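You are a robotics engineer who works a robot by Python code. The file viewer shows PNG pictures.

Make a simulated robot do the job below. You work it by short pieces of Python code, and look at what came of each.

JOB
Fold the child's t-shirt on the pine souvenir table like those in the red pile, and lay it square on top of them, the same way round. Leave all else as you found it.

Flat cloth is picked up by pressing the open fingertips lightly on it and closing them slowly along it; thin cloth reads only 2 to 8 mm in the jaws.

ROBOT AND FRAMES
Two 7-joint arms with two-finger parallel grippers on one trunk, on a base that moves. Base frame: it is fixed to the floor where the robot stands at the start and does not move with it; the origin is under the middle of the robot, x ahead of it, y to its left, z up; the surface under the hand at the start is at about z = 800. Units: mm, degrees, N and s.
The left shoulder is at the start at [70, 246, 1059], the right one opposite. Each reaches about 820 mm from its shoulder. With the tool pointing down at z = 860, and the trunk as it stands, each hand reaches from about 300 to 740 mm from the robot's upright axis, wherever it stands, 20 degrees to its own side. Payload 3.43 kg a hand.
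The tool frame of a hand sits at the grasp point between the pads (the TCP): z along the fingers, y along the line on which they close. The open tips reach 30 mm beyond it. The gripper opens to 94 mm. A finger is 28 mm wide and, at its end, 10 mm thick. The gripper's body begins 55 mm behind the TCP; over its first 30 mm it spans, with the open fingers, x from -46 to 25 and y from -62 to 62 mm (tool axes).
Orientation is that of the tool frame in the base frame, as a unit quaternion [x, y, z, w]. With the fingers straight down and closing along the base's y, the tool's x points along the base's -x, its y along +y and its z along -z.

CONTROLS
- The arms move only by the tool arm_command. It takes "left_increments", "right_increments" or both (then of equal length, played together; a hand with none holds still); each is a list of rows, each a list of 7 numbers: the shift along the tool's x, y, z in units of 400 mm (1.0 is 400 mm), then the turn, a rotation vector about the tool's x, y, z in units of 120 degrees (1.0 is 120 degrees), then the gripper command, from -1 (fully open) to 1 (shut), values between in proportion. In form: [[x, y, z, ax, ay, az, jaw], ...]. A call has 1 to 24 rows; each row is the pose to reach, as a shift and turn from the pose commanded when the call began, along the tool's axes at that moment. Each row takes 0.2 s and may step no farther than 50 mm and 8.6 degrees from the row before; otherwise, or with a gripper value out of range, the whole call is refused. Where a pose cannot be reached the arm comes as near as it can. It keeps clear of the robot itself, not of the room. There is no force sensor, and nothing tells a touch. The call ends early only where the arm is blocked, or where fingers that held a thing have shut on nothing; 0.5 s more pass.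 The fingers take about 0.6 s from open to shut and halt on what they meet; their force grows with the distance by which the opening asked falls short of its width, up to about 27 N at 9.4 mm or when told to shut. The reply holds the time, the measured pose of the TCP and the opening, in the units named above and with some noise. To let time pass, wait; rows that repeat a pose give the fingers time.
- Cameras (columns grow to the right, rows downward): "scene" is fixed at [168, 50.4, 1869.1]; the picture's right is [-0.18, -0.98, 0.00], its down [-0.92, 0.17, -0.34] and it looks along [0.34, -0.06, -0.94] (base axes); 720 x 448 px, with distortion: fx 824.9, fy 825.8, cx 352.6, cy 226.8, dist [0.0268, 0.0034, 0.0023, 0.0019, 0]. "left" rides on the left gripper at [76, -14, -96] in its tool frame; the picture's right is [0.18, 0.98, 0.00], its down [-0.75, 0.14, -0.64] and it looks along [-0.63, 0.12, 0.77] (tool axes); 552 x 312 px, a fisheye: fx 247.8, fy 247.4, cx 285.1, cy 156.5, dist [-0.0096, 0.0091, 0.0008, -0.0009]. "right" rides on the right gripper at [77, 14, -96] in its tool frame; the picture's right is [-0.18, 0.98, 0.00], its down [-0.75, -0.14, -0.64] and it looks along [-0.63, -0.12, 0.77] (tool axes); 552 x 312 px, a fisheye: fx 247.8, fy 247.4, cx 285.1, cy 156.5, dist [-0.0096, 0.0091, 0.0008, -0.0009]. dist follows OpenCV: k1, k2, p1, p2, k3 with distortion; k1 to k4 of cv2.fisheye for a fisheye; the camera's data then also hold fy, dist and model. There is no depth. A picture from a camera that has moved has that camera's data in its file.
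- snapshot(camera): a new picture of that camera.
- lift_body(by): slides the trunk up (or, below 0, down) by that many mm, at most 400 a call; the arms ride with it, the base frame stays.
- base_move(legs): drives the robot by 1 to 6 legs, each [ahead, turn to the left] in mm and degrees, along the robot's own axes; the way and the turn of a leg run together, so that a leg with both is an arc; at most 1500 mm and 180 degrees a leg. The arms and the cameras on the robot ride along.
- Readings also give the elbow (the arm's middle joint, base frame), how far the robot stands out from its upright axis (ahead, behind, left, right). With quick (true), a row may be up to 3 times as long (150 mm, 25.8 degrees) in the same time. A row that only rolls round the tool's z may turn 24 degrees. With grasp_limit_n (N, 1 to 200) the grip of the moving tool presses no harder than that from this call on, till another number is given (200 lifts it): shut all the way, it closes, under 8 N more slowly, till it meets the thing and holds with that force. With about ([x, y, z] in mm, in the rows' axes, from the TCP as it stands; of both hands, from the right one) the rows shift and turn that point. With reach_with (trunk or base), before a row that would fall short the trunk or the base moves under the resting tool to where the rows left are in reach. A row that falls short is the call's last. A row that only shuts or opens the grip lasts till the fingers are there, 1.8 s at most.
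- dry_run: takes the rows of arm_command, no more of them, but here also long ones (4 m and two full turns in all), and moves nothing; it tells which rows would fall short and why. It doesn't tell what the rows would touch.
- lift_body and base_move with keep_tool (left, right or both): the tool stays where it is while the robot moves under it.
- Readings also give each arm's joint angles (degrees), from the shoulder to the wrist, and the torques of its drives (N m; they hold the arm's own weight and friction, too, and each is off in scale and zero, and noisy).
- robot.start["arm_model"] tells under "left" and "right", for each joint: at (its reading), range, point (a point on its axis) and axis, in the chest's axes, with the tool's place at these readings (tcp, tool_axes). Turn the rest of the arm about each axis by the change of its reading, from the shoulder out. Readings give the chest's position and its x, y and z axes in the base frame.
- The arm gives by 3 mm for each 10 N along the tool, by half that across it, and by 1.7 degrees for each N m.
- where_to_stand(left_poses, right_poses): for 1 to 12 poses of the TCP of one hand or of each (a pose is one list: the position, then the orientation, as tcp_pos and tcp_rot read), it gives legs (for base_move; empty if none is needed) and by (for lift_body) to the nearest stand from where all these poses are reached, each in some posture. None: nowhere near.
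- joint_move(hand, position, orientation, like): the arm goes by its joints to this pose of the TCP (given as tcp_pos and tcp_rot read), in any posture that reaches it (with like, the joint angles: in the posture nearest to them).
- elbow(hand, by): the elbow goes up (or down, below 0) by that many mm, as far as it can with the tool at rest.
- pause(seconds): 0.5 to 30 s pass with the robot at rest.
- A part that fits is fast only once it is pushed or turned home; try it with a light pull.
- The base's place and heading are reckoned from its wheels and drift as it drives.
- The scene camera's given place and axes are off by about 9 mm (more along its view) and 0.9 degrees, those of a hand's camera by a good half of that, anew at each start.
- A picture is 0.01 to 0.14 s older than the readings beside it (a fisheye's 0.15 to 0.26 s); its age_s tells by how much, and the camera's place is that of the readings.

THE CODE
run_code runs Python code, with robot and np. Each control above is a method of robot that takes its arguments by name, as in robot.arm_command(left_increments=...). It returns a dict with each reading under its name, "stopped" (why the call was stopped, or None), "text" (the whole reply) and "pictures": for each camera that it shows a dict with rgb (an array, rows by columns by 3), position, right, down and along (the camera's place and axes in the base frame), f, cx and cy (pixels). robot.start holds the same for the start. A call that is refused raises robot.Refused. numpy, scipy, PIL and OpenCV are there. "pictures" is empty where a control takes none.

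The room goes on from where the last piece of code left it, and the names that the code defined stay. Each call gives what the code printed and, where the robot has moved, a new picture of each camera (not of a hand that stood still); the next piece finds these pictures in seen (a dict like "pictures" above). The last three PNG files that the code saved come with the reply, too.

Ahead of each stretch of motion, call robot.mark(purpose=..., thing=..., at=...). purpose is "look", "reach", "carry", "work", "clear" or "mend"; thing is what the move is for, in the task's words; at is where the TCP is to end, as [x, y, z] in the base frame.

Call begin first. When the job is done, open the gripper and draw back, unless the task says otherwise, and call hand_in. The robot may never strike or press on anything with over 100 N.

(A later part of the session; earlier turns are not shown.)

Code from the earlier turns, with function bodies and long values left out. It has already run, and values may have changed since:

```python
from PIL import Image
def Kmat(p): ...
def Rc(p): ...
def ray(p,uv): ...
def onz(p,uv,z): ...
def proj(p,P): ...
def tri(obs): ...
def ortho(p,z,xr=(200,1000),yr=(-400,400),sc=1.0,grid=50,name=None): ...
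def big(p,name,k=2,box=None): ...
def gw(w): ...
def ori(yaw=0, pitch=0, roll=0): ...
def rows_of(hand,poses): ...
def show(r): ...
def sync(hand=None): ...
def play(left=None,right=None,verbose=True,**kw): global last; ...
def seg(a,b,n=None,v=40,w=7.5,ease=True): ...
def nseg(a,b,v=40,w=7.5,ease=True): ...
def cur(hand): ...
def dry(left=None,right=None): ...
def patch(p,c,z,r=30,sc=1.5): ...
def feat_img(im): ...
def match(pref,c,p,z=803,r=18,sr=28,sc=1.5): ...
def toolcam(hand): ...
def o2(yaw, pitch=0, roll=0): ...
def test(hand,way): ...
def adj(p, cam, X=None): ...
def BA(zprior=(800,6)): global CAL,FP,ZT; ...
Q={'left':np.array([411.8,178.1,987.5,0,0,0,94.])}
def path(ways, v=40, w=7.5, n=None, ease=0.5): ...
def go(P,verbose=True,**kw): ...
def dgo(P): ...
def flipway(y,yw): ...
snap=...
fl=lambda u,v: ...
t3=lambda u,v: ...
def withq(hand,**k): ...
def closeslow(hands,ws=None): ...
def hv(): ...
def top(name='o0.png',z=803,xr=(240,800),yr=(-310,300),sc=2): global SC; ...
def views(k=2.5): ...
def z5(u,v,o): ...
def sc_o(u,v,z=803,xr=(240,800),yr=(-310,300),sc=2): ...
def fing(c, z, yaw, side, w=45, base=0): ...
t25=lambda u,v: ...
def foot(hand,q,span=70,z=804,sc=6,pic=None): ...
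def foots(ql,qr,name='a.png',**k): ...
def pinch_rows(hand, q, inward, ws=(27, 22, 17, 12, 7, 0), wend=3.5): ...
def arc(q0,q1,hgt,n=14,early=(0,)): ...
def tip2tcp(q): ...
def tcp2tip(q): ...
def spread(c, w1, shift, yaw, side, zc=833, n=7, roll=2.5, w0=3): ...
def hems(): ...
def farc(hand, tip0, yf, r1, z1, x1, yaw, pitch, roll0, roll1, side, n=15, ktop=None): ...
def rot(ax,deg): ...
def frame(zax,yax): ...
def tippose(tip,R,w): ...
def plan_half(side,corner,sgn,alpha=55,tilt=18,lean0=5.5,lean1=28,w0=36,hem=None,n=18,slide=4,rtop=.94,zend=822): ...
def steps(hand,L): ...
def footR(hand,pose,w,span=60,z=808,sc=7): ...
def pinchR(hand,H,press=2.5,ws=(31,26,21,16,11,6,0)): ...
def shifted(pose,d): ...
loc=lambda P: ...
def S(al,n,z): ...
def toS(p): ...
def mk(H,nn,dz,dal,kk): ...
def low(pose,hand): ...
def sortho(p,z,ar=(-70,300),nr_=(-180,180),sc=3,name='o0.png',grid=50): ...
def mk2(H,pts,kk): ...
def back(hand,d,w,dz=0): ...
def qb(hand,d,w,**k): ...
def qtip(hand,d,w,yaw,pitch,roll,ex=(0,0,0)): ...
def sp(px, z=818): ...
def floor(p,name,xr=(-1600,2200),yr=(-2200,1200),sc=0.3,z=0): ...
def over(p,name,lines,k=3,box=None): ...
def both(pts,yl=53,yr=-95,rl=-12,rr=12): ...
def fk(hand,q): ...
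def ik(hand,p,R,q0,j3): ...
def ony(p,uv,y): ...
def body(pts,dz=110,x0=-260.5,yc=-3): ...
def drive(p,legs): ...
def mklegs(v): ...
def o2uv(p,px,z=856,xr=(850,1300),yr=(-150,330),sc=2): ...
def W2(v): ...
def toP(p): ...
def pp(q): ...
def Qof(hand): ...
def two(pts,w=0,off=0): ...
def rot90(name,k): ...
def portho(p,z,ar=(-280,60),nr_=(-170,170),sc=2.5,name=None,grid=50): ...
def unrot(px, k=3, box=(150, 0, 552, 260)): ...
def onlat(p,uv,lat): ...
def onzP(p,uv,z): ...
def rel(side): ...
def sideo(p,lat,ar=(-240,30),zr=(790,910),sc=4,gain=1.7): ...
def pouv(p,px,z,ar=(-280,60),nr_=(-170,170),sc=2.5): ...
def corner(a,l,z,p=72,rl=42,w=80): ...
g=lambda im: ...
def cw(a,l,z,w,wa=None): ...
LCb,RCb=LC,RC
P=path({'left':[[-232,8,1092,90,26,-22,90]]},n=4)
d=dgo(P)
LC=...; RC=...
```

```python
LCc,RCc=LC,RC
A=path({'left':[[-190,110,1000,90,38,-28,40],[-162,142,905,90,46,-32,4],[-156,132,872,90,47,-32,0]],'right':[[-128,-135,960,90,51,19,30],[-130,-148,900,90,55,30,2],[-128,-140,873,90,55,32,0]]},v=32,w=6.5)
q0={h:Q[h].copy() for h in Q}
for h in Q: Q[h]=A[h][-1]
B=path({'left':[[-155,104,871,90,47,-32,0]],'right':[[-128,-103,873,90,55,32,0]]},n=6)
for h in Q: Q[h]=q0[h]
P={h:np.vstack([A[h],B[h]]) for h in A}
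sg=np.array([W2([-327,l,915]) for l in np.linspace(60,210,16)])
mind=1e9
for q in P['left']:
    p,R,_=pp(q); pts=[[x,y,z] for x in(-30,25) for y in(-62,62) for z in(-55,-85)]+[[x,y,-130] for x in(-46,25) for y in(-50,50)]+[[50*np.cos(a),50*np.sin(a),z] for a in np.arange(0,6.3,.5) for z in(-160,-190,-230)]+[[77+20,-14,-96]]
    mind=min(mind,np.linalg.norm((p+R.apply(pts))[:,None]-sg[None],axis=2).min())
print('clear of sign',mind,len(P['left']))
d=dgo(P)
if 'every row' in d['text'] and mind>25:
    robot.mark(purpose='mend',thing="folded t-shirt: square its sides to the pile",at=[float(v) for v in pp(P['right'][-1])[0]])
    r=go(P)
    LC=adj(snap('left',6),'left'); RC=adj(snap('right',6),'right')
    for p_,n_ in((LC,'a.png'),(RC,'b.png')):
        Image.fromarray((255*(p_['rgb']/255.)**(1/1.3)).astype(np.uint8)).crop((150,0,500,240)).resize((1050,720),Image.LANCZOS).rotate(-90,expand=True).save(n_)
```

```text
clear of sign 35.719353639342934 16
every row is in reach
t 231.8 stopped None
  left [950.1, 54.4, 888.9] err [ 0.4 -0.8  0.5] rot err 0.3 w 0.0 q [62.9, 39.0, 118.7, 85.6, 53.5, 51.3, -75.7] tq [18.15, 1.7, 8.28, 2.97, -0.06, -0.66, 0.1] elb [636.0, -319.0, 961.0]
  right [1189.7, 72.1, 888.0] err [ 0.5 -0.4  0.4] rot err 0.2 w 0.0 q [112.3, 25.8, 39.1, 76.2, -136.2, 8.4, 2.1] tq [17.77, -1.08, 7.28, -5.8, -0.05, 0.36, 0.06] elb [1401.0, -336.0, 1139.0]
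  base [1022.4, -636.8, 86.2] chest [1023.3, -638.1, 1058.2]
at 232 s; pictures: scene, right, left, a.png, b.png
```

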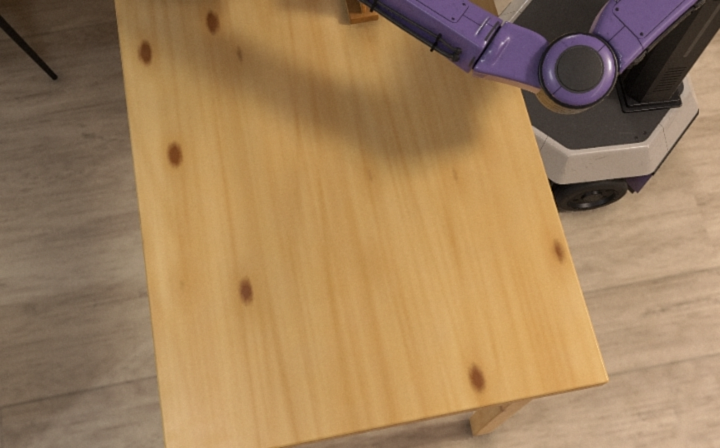

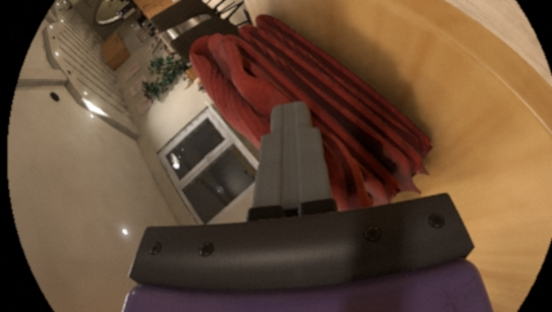

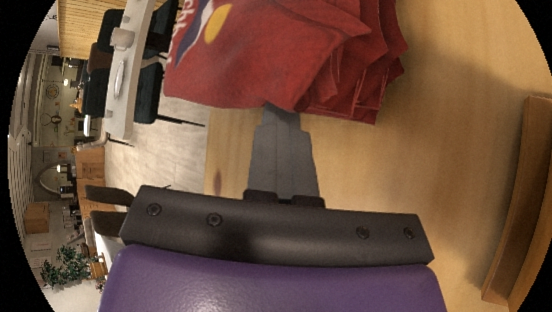

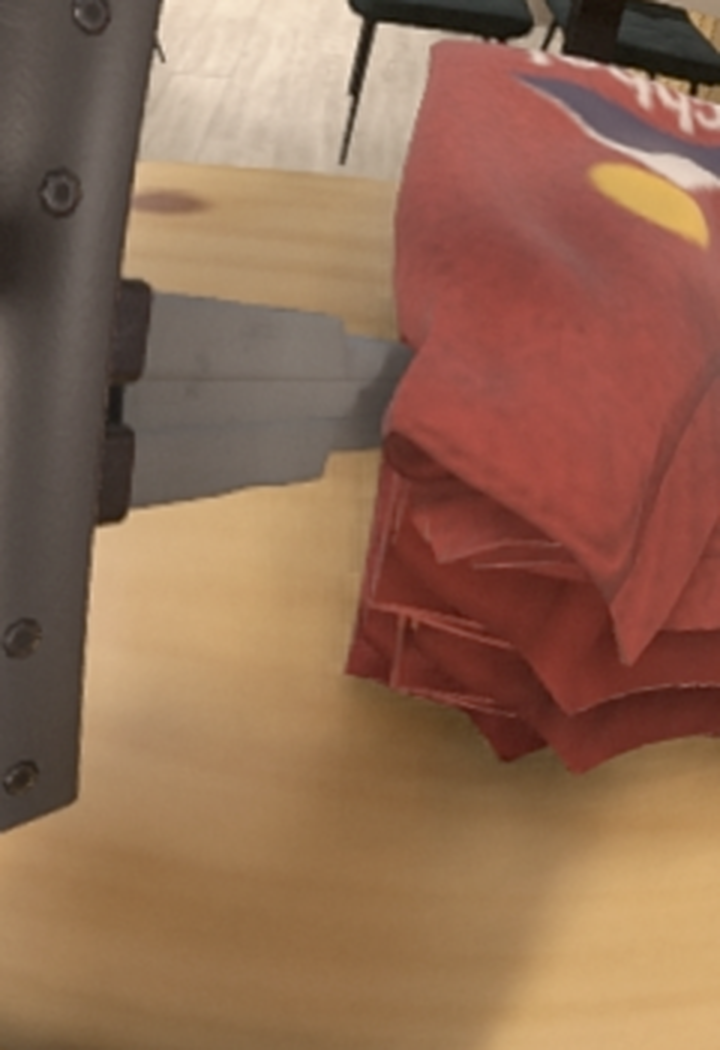

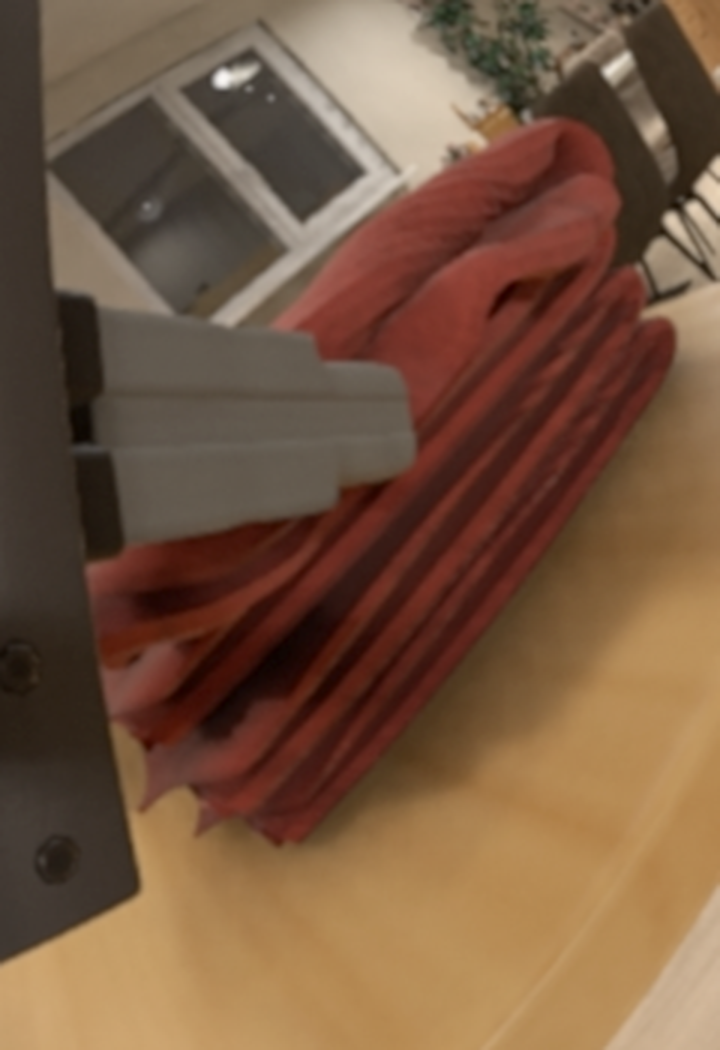

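```python
print(toP(LC['position']),toP(RC['position']))
Image.fromarray(np.hstack([portho(LC,z,ar=(-230,20),nr_=(20,140),sc=4,grid=10) for z in(860,880)])).save('o0.png')
Image.fromarray(np.vstack([sideo(RC,l,ar=(-220,30),zr=(820,915),gain=1.4) for l in(-95,-112)])).save('o1.png')
```

```text
[-260.34092689  106.87415902  988.1217328 ] [-189.93370471 -237.8010548   903.16485665]
at 232 s; pictures: o0.png, o1.png
```

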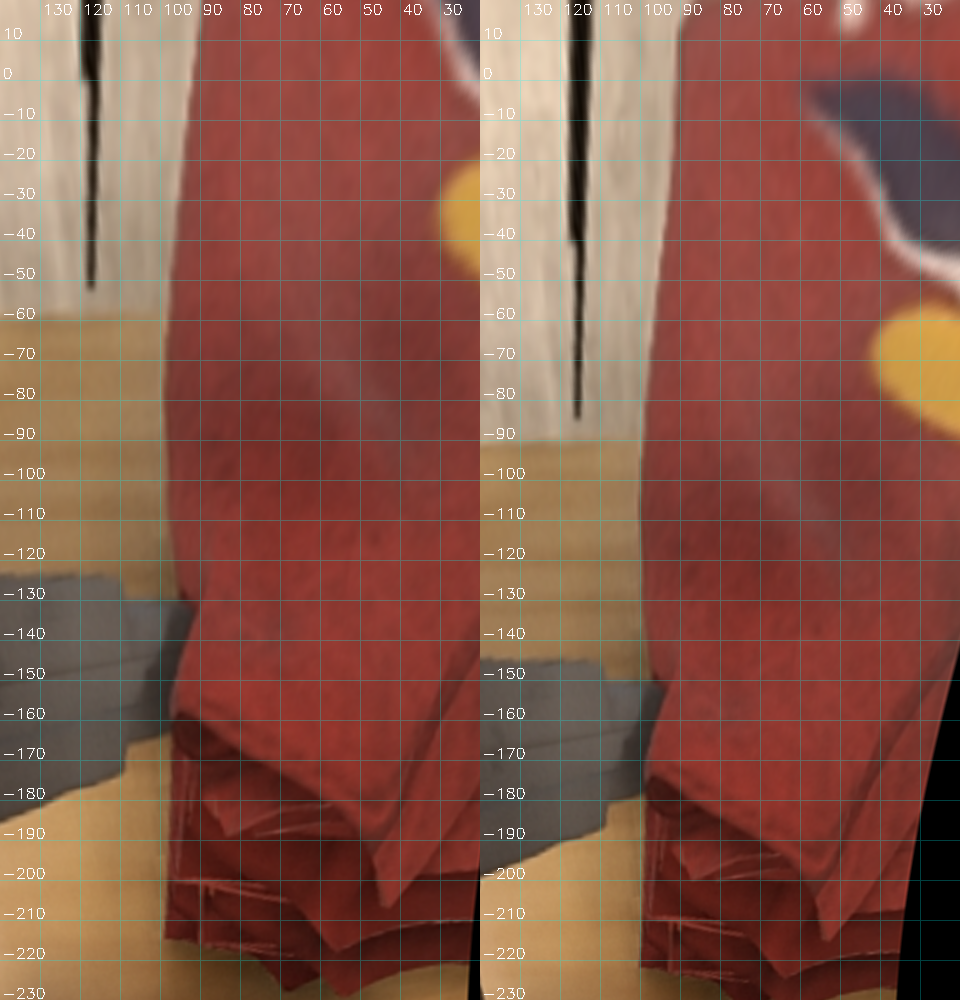

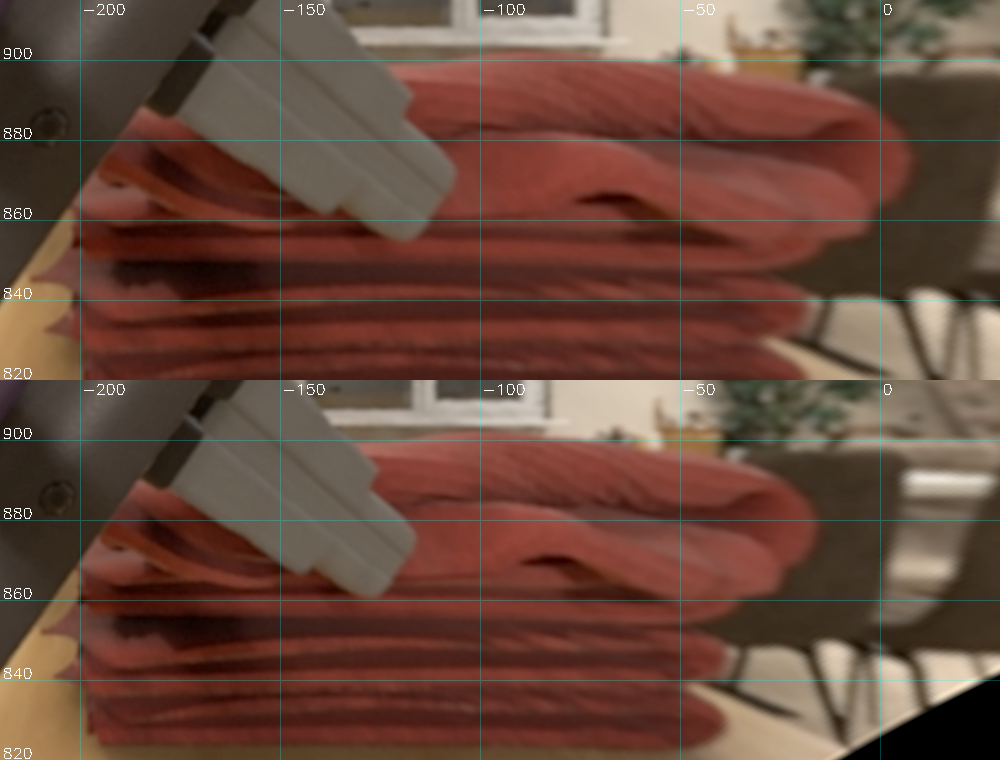

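```python
A=path({'right':[[-124,-128,872,90,55,32,0],[-85,-142,866,90,56,32,0],[-44,-137,862,90,58,32,0]]},v=22)
q0=Q['right'].copy(); Q['right']=A['right'][-1]
B=path({'right':[[-41,-122,863,90,58,32,0],[-40,-110,869,90,58,32,0],[-40,-92,873,90,58,32,0]]},v=8); Q['right']=q0
d=dgo({'right':np.vstack([A['right'],B['right']])})
if 'every row' in d['text']:
    robot.mark(purpose='mend',thing="t-shirt's cuff: tuck it in",at=[float(v) for v in pp(B['right'][-1])[0]])
    r=go({'right':np.vstack([A['right'],B['right']])})
    LC=adj(snap('left',6),'left'); RC=adj(snap('right',6),'right')
    Image.fromarray((255*(RC['rgb']/255.)**(1/1.3)).astype(np.uint8)).crop((150,0,500,240)).resize((1050,720),Image.LANCZOS).rotate(-90,expand=True).save('b.png')
    Image.fromarray(np.hstack([portho(LC,z,ar=(-230,20),nr_=(20,140),sc=4,grid=10) for z in(860,880)])).save('o0.png')
```

```text
every row is in reach
t 235.1 stopped None
  left [950.1, 54.7, 888.6] err [ 0.4 -0.5  0.2] rot err 0.3 w 0.0 q [62.9, 39.0, 118.7, 85.5, 53.5, 51.3, -75.7] tq [17.68, 0.93, 8.55, 2.89, 0.02, -0.72, 0.03] elb [636.0, -319.0, 961.0]
  right [1181.8, 159.6, 886.9] err [ 0.9 -0.5  0.4] rot err 0.2 w 0.0 q [99.8, 4.7, 24.6, 36.6, -138.4, 28.6, 12.9] tq [21.18, -0.38, 3.29, -8.24, 0.31, 0.16, 0.03] elb [1305.0, -297.0, 1081.0]
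  base [1022.4, -636.8, 86.2] chest [1023.2, -638.0, 1058.2]
at 235 s; pictures: scene, right, b.png, o0.png
```

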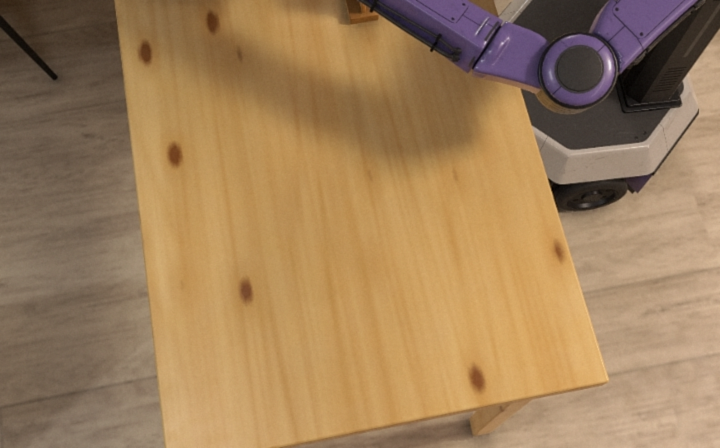

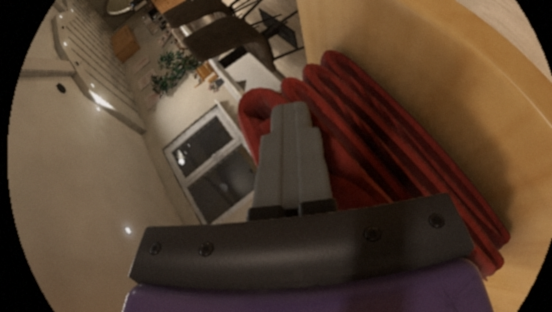

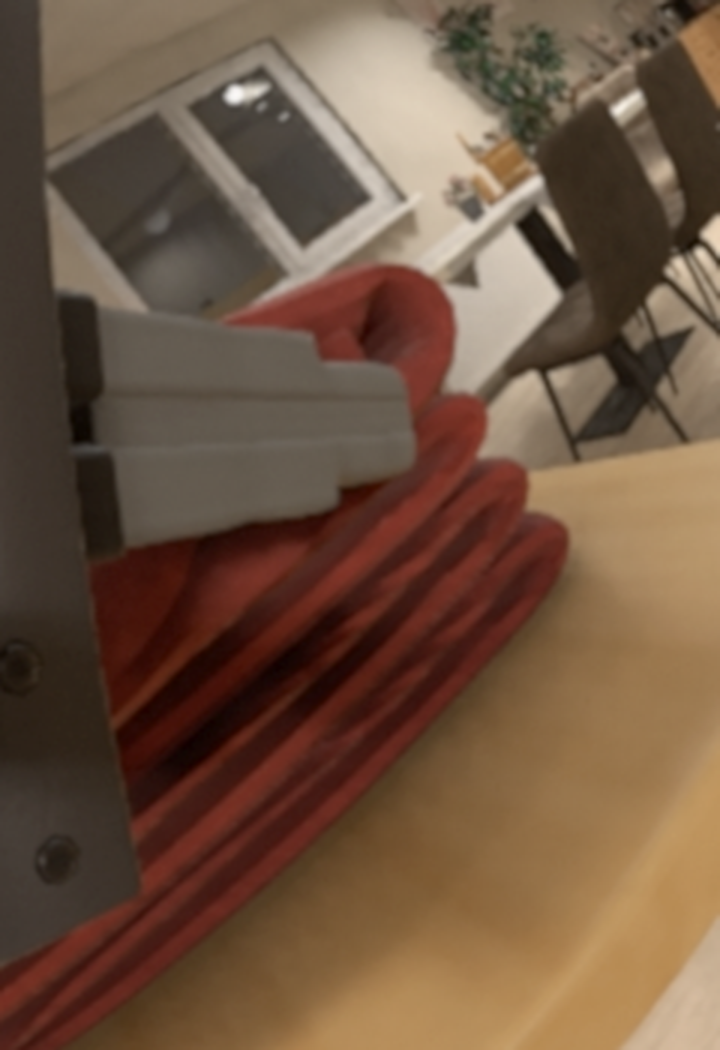

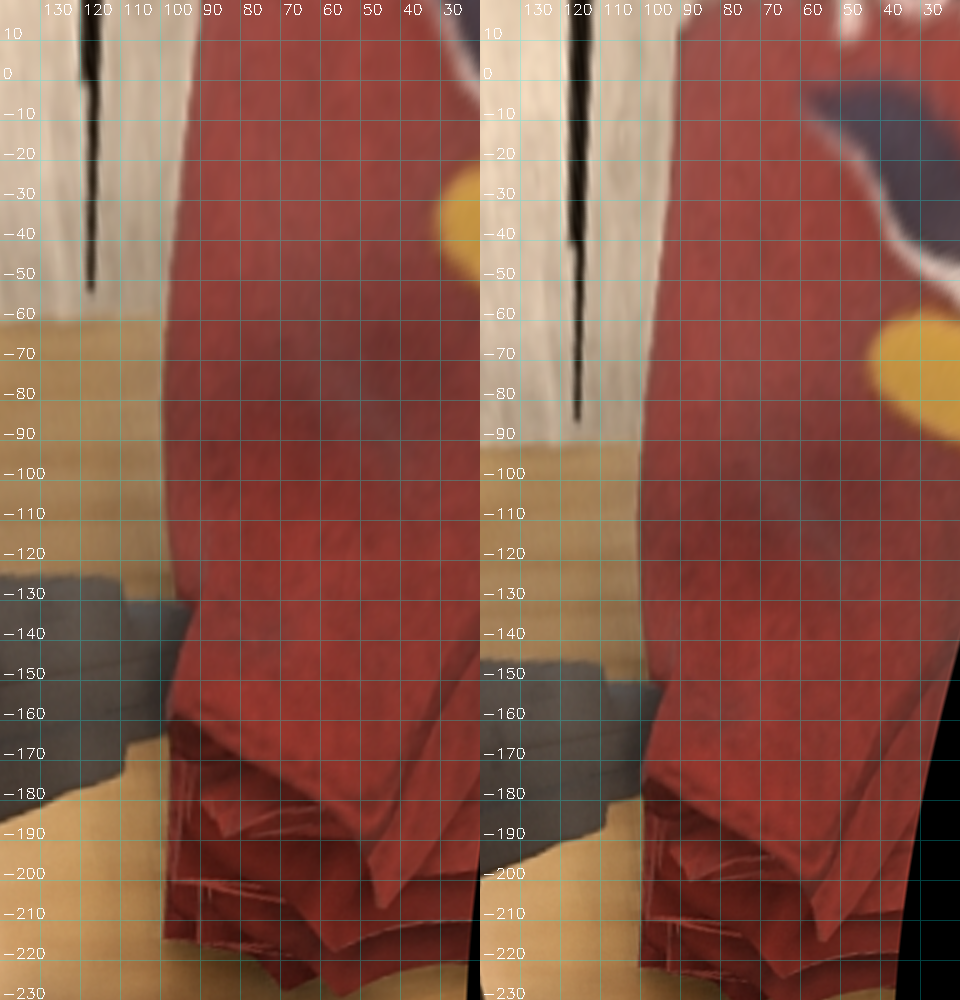

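```python
r=go({'right':np.array([[-40,-87,874,90,58,32,0],[-40,-83,874.5,90,58,32,0]])},verbose=False)
P=path({'right':[[-42,-105,874,90,58,32,0],[-48,-130,878,90,57,31,0],[-85,-135,945,90,52,20,35],[-125,-110,1010,90,48,8,70]],
        'left':[[-156,118,872,90,47,-32,0],[-160,138,880,90,47,-32,0],[-195,100,1005,90,37,-27,50],[-232,8,1092,90,26,-22,90]]},v=26,w=6)
d=dgo(P)
if 'every row' in d['text']:
    robot.mark(purpose='clear',thing="folded t-shirt on the red pile",at=[float(v) for v in pp(P['right'][-1])[0]])
    r=go(P)
    LC=adj(snap('left',10),'left'); RC=adj(snap('right',10),'right')
    kw=dict(ar=(-250,30),nr_=(-140,130),sc=3.4)
    Image.fromarray(np.hstack([portho(LC,868,**kw),portho(RC,868,**kw)])).save('o0.png')
    Image.fromarray((255*(RC['rgb']/255.)**(1/1.3)).astype(np.uint8)).crop((270,10,510,210)).resize((1200,1000),Image.LANCZOS).rotate(-90,expand=True).save('b.png')
```

```text
every row is in reach
t 240.1 stopped None
  left [1048.5, -19.6, 1117.1] err [ 0.4 -1.1  0.1] rot err 0.2 w 89.8 q [101.3, 19.2, 110.9, 72.0, 53.7, 101.0, -70.1] tq [18.21, -0.28, 7.49, -0.44, -0.04, -0.54, 0.02] elb [733.0, -272.0, 1125.0]
  right [1185.2, 73.7, 1030.4] err [ 0.7 -0.7  0.5] rot err 0.3 w 70.0 q [142.3, -16.8, -2.4, 75.3, -146.9, 23.6, 62.2] tq [16.65, 2.44, -2.66, -9.73, -0.08, -0.35, 0.08] elb [1205.0, -387.0, 1260.0]
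  base [1022.4, -636.8, 86.2] chest [1023.3, -637.8, 1058.6]
at 240 s; pictures: scene, right, left, o0.png, b.png
```

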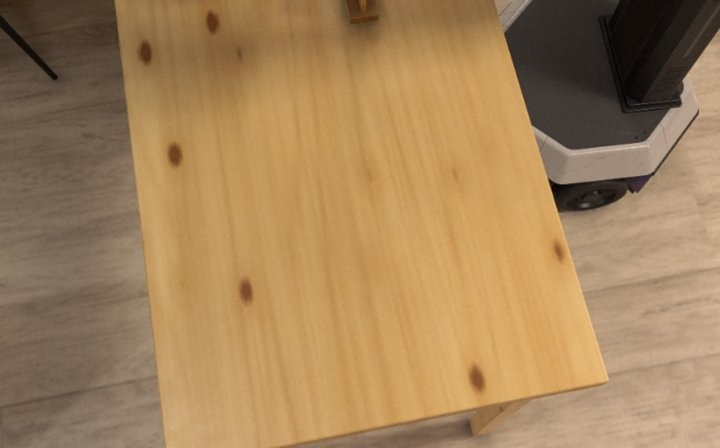

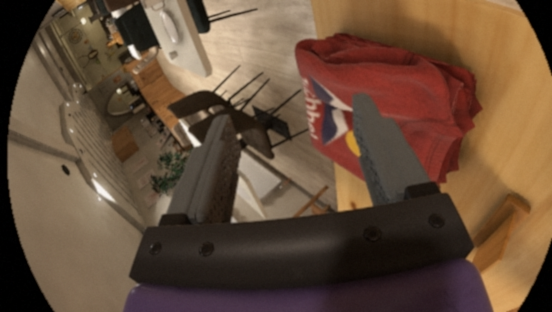

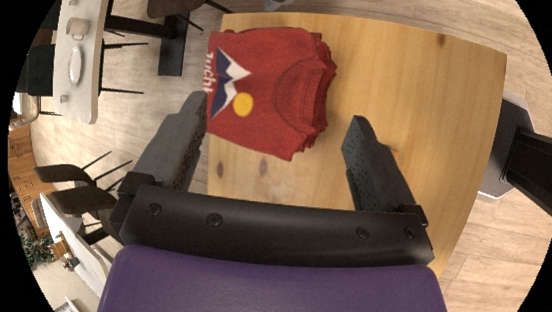

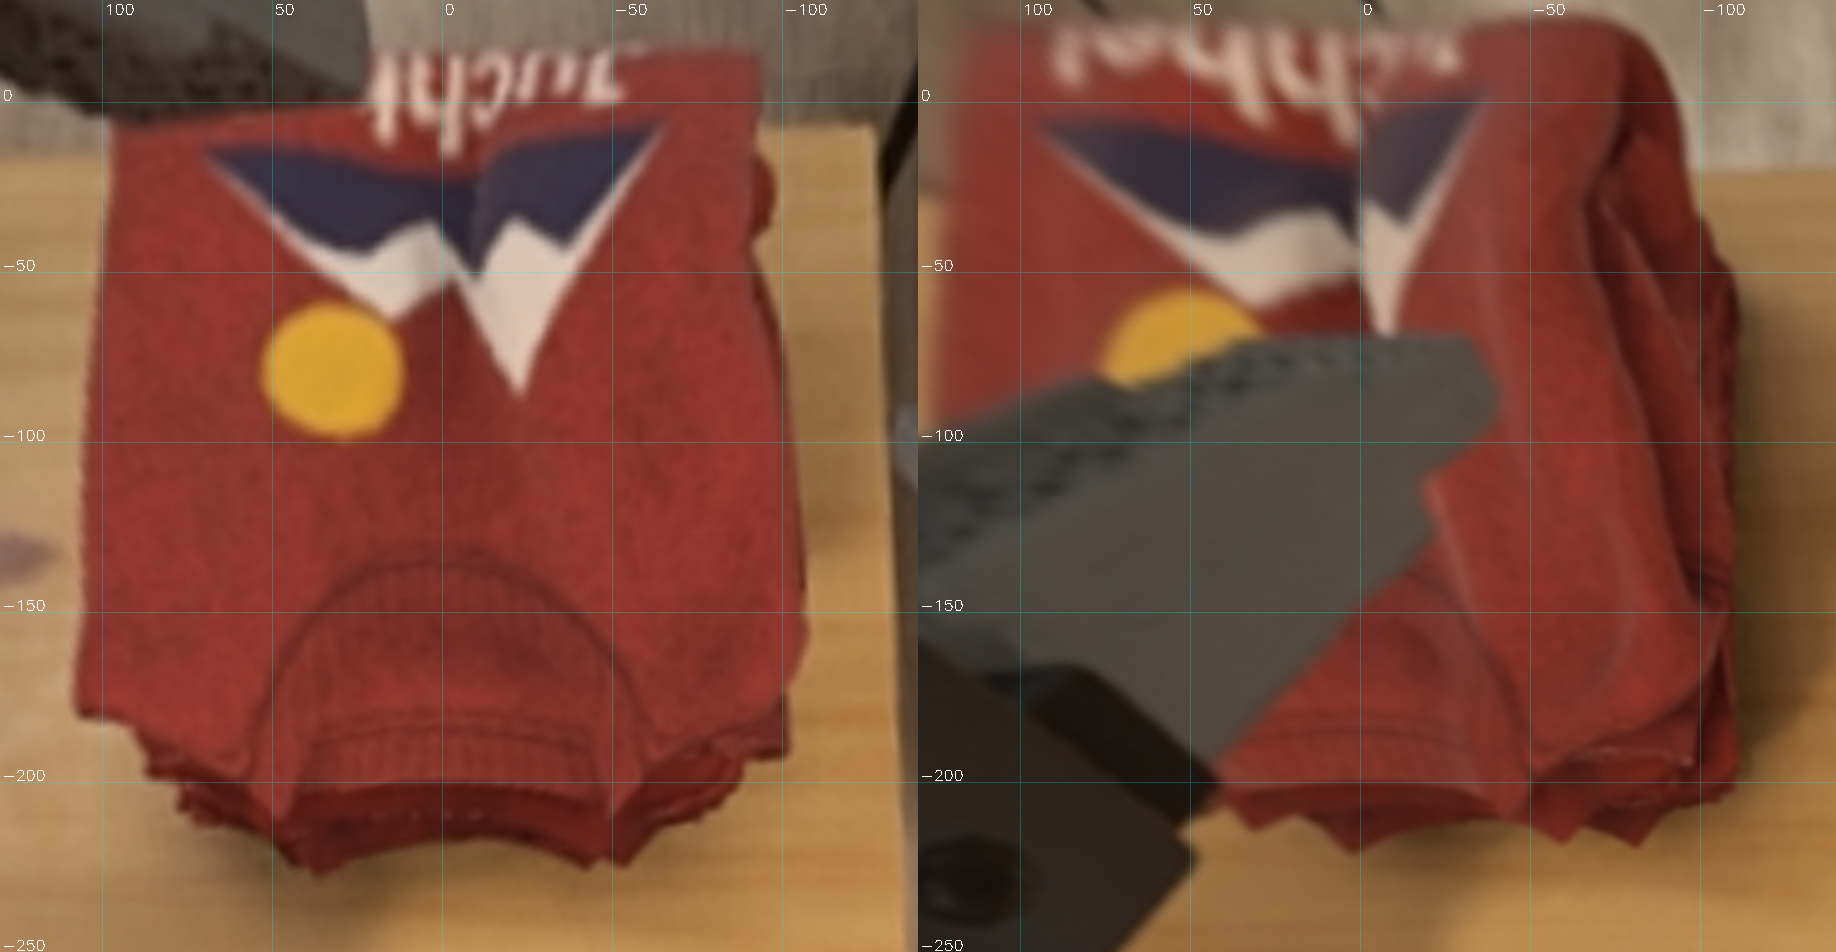

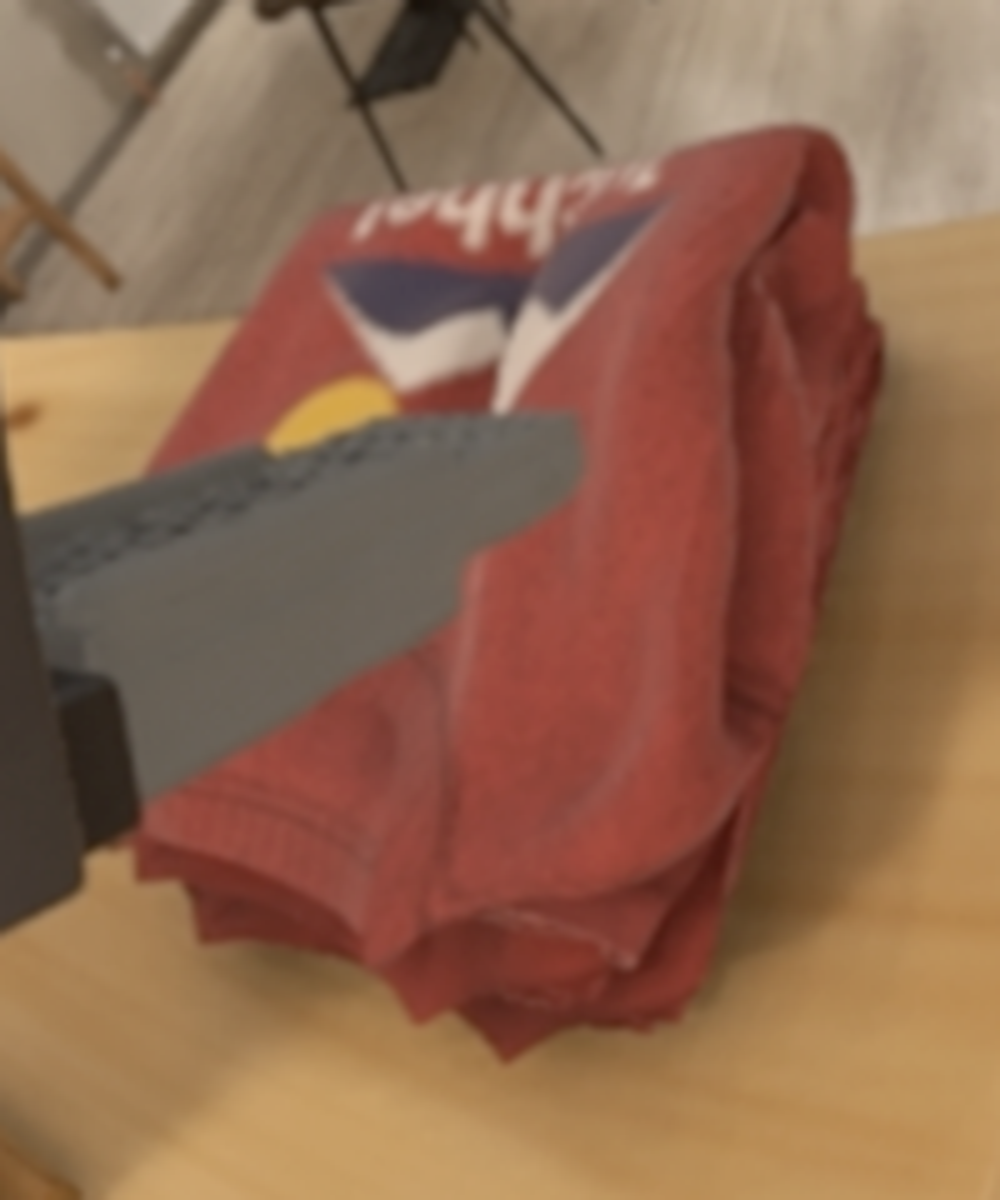

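```python
for nm,l_,r_ in[('mtnR',(665,122),(572,90)),('mtnL',(205,150),(112,122)),('snowR notch',(515,218),(445,200)),('snow valley',(478,283),(437,265)),('peakL',(392,320),(333,308)),('collarR',(612,818),(592,815)),('shoulderR',(807,630),(802,612)),('hemR',(788,755),(772,765)),('edge dent',(752,240),(665,210)),('foldR',(752,50),(695,30))]:
    X,e=tri([(LC,pouv(LC,l_,868,**kw)),(RC,pouv(RC,r_,868,**kw))]); print(nm,toP(X).round(1),e)
```

```text
mtnR [-28.1 -61.7 897.6] [0.3, 0.3]
mtnL [-29.7  64.4 890.4] [0.9, 0.9]
snowR notch [-48.1 -21.2 888.9] [0.3, 0.3]
snow valley [-59.5 -11.  880.2] [1.3, 1.3]
peakL [-73.6  13.3 884.5] [0.5, 0.5]
collarR [-210.9  -49.3  874.3] [1.0, 1.0]
shoulderR [-153.2 -107.1  869.5] [2.5, 2.5]
hemR [-194.8 -100.3  874.9] [1.0, 1.0]
edge dent [-59.4 -85.4 897.7] [1.0, 1.0]
foldR [ -1.6 -87.  888.3] [0.2, 0.2]
at 240 s; pictures: none, as the robot has not moved
```

```python
def flat(a,l,z,p=78,rl=12,w=92):
    c=o2(90,p,rl).apply([0,w/2+10,0]); return [a-c[0],l-c[1],z-c[2],90,p,rl,w]
A=path({'right':[flat(-60,-72,935,68,11,88),flat(-32,-62,908)]},v=28,w=6.5)
dn=np.array([flat(-32,-62,z) for z in(897,886,877,871,868)])
P={'right':np.vstack([A['right'],dn])}
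for q in P['right']:
    R=o2(*q[3:6]); print(*[np.round(q[:3]+R.apply(v)).astype(int) for v in([0,q[6]/2+10,0],[0,62,-85],[0,55,-130],[0,50,-220])])
d=dgo(P)
if 'every row' in d['text']:
    robot.mark(purpose='work',thing="folded t-shirt: press it flat",at=[float(v) for v in pp(P['right'][-1])[0]])
    r=go(P)
    LC=adj(snap('left',6),'left'); RC=adj(snap('right',6),'right')
    portho(LC,868,name='o0.png',**kw)
    Image.fromarray((255*(RC['rgb']/255.)**(1/1.3)).astype(np.uint8)).crop((230,0,530,240)).resize((1200,960),Image.LANCZOS).rotate(-90,expand=True).save('b.png')
```

```text
[-144 -105  974] [-218 -118 1016] [-248 -124 1050] [-313 -137 1111]
[-121  -96  966] [-196 -109 1005] [-228 -116 1037] [-297 -130 1093]
[-97 -86 956] [-175 -101  990] [-209 -108 1019] [-282 -124 1070]
[-74 -77 944] [-153  -93  972] [-190 -101  998] [-267 -118 1041]
[-55 -70 931] [-135  -86  953] [-174  -95  975] [-255 -113 1010]
[-39 -64 916] [-121  -82  931] [-162  -91  949] [-246 -109  976]
[-32 -62 908] [-115  -80  919] [-156  -89  935] [-241 -108  959]
[-32 -62 897] [-115  -80  908] [-156  -89  924] [-241 -108  948]
[-32 -62 886] [-115  -80  897] [-156  -89  913] [-241 -108  937]
[-32 -62 877] [-115  -80  888] [-156  -89  904] [-241 -108  928]
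[-32 -62 871] [-115  -80  882] [-156  -89  898] [-241 -108  922]
[-32 -62 868] [-115  -80  879] [-156  -89  895] [-241 -108  919]
every row is in reach
t 242.9 stopped None
  left [1047.4, -21.0, 1118.0] err [-0.7 -2.5  1. ] rot err 0.3 w 89.8 q [101.2, 19.1, 111.1, 71.9, 53.4, 101.1, -70.2] tq [18.1, 0.33, 7.18, -0.3, -0.11, -0.49, 0.04] elb [733.0, -272.0, 1124.0]
  right [1140.9, 172.4, 935.0] err [-0.8 -1.4  6.1] rot err 0.6 w 90.7 q [76.3, 13.0, 101.2, 50.0, -163.4, -26.5, -13.0] tq [13.91, 2.23, 4.43, -2.01, -0.28, -0.78, -0.19] elb [1330.0, -307.0, 996.0]
  base [1022.4, -636.9, 86.2] chest [1022.4, -639.6, 1058.4]
at 243 s; pictures: scene, right, o0.png, b.png
```

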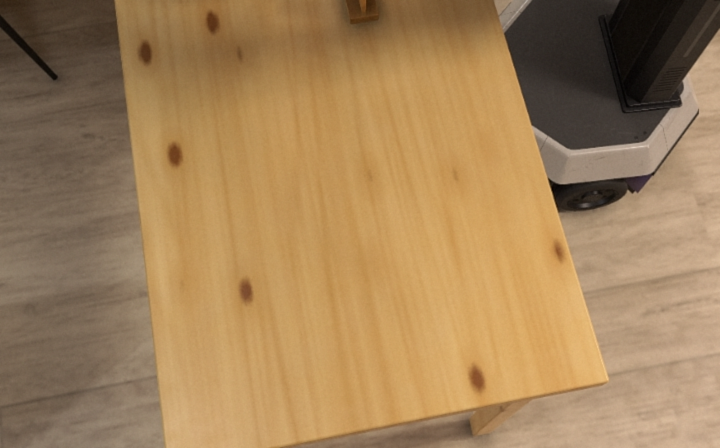

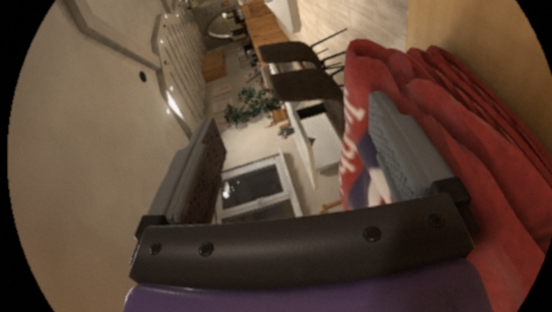

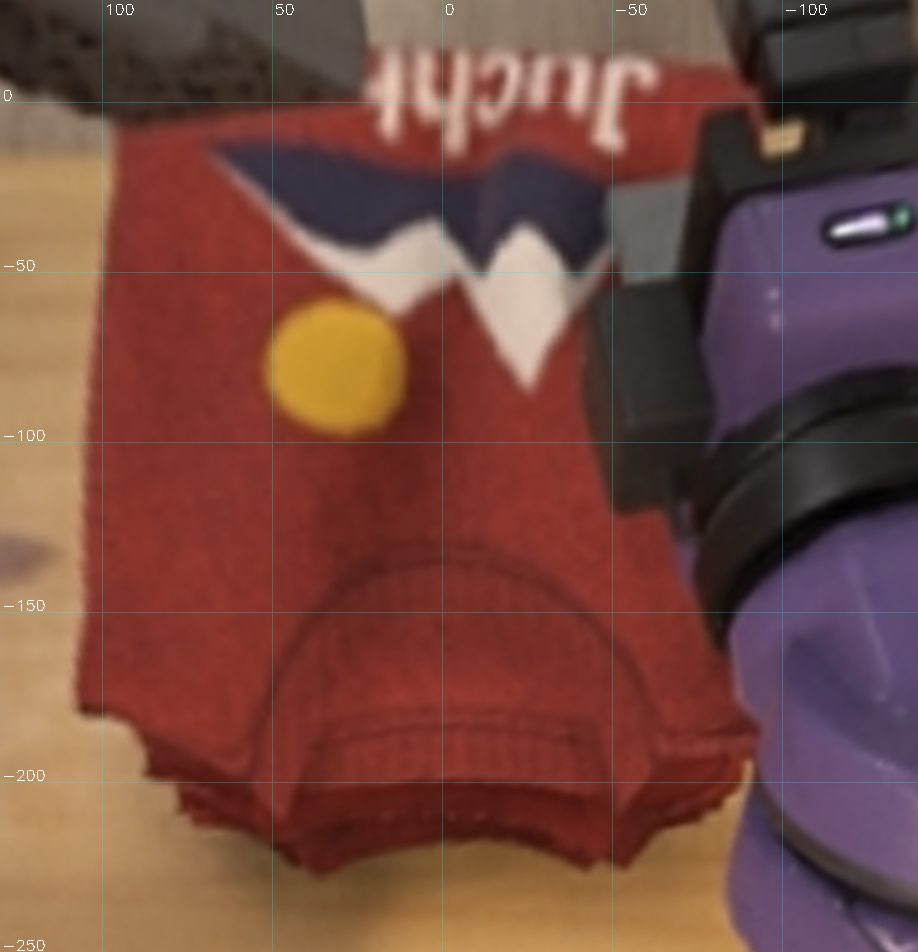

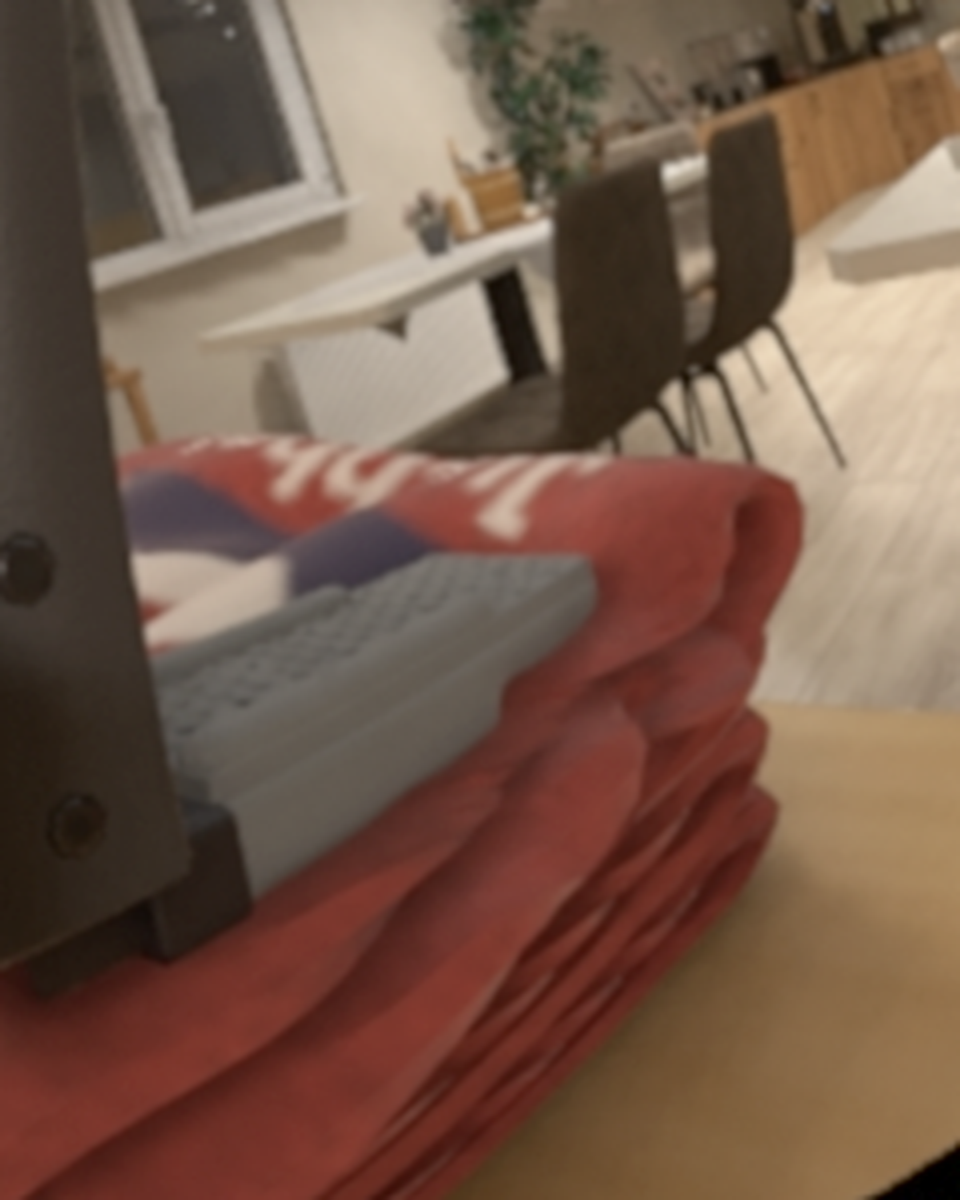

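```python
up=np.array([flat(-32,-62,z) for z in(877,892)])
q0=Q['right'].copy(); Q['right']=up[-1]
A=path({'right':[flat(-38,-66,918),[-125,-112,1020,90,50,8,92]]},v=28,w=6.5); Q['right']=q0
P={'right':np.vstack([up,A['right']])}
d=dgo(P)
if 'every row' in d['text']:
    robot.mark(purpose='clear',thing="folded t-shirt on the red pile",at=[float(v) for v in pp(P['right'][-1])[0]])
    r=go(P)
    LC=adj(snap('left',10),'left'); RC=adj(snap('right',10),'right')
    Image.fromarray(np.hstack([portho(LC,868,**kw),portho(RC,868,**kw)])).save('o0.png')
    Image.fromarray((255*(RC['rgb']/255.)**(1/1.3)).astype(np.uint8)).crop((270,10,510,210)).resize((1200,1000),Image.LANCZOS).rotate(-90,expand=True).save('b.png')
```

```text
every row is in reach
t 248.5 stopped None
  left [1048.7, -19.3, 1117.1] err [ 0.6 -0.8  0.1] rot err 0.1 w 89.8 q [101.4, 19.2, 110.8, 71.8, 53.7, 100.9, -70.1] tq [18.4, -0.06, 7.2, -0.27, -0.11, -0.47, 0.05] elb [733.0, -272.0, 1124.0]
  right [1187.0, 73.2, 1039.3] err [ 0.5 -0.5  0.2] rot err 0.3 w 92.2 q [94.7, 29.7, 100.0, 76.5, -98.9, -72.5, -24.0] tq [18.52, -0.75, 8.96, -1.23, -0.47, 0.41, 0.08] elb [1410.0, -330.0, 1085.0]
  base [1022.4, -636.8, 86.2] chest [1023.3, -638.0, 1058.1]
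at 248 s; pictures: scene, right, o0.png, b.png
```

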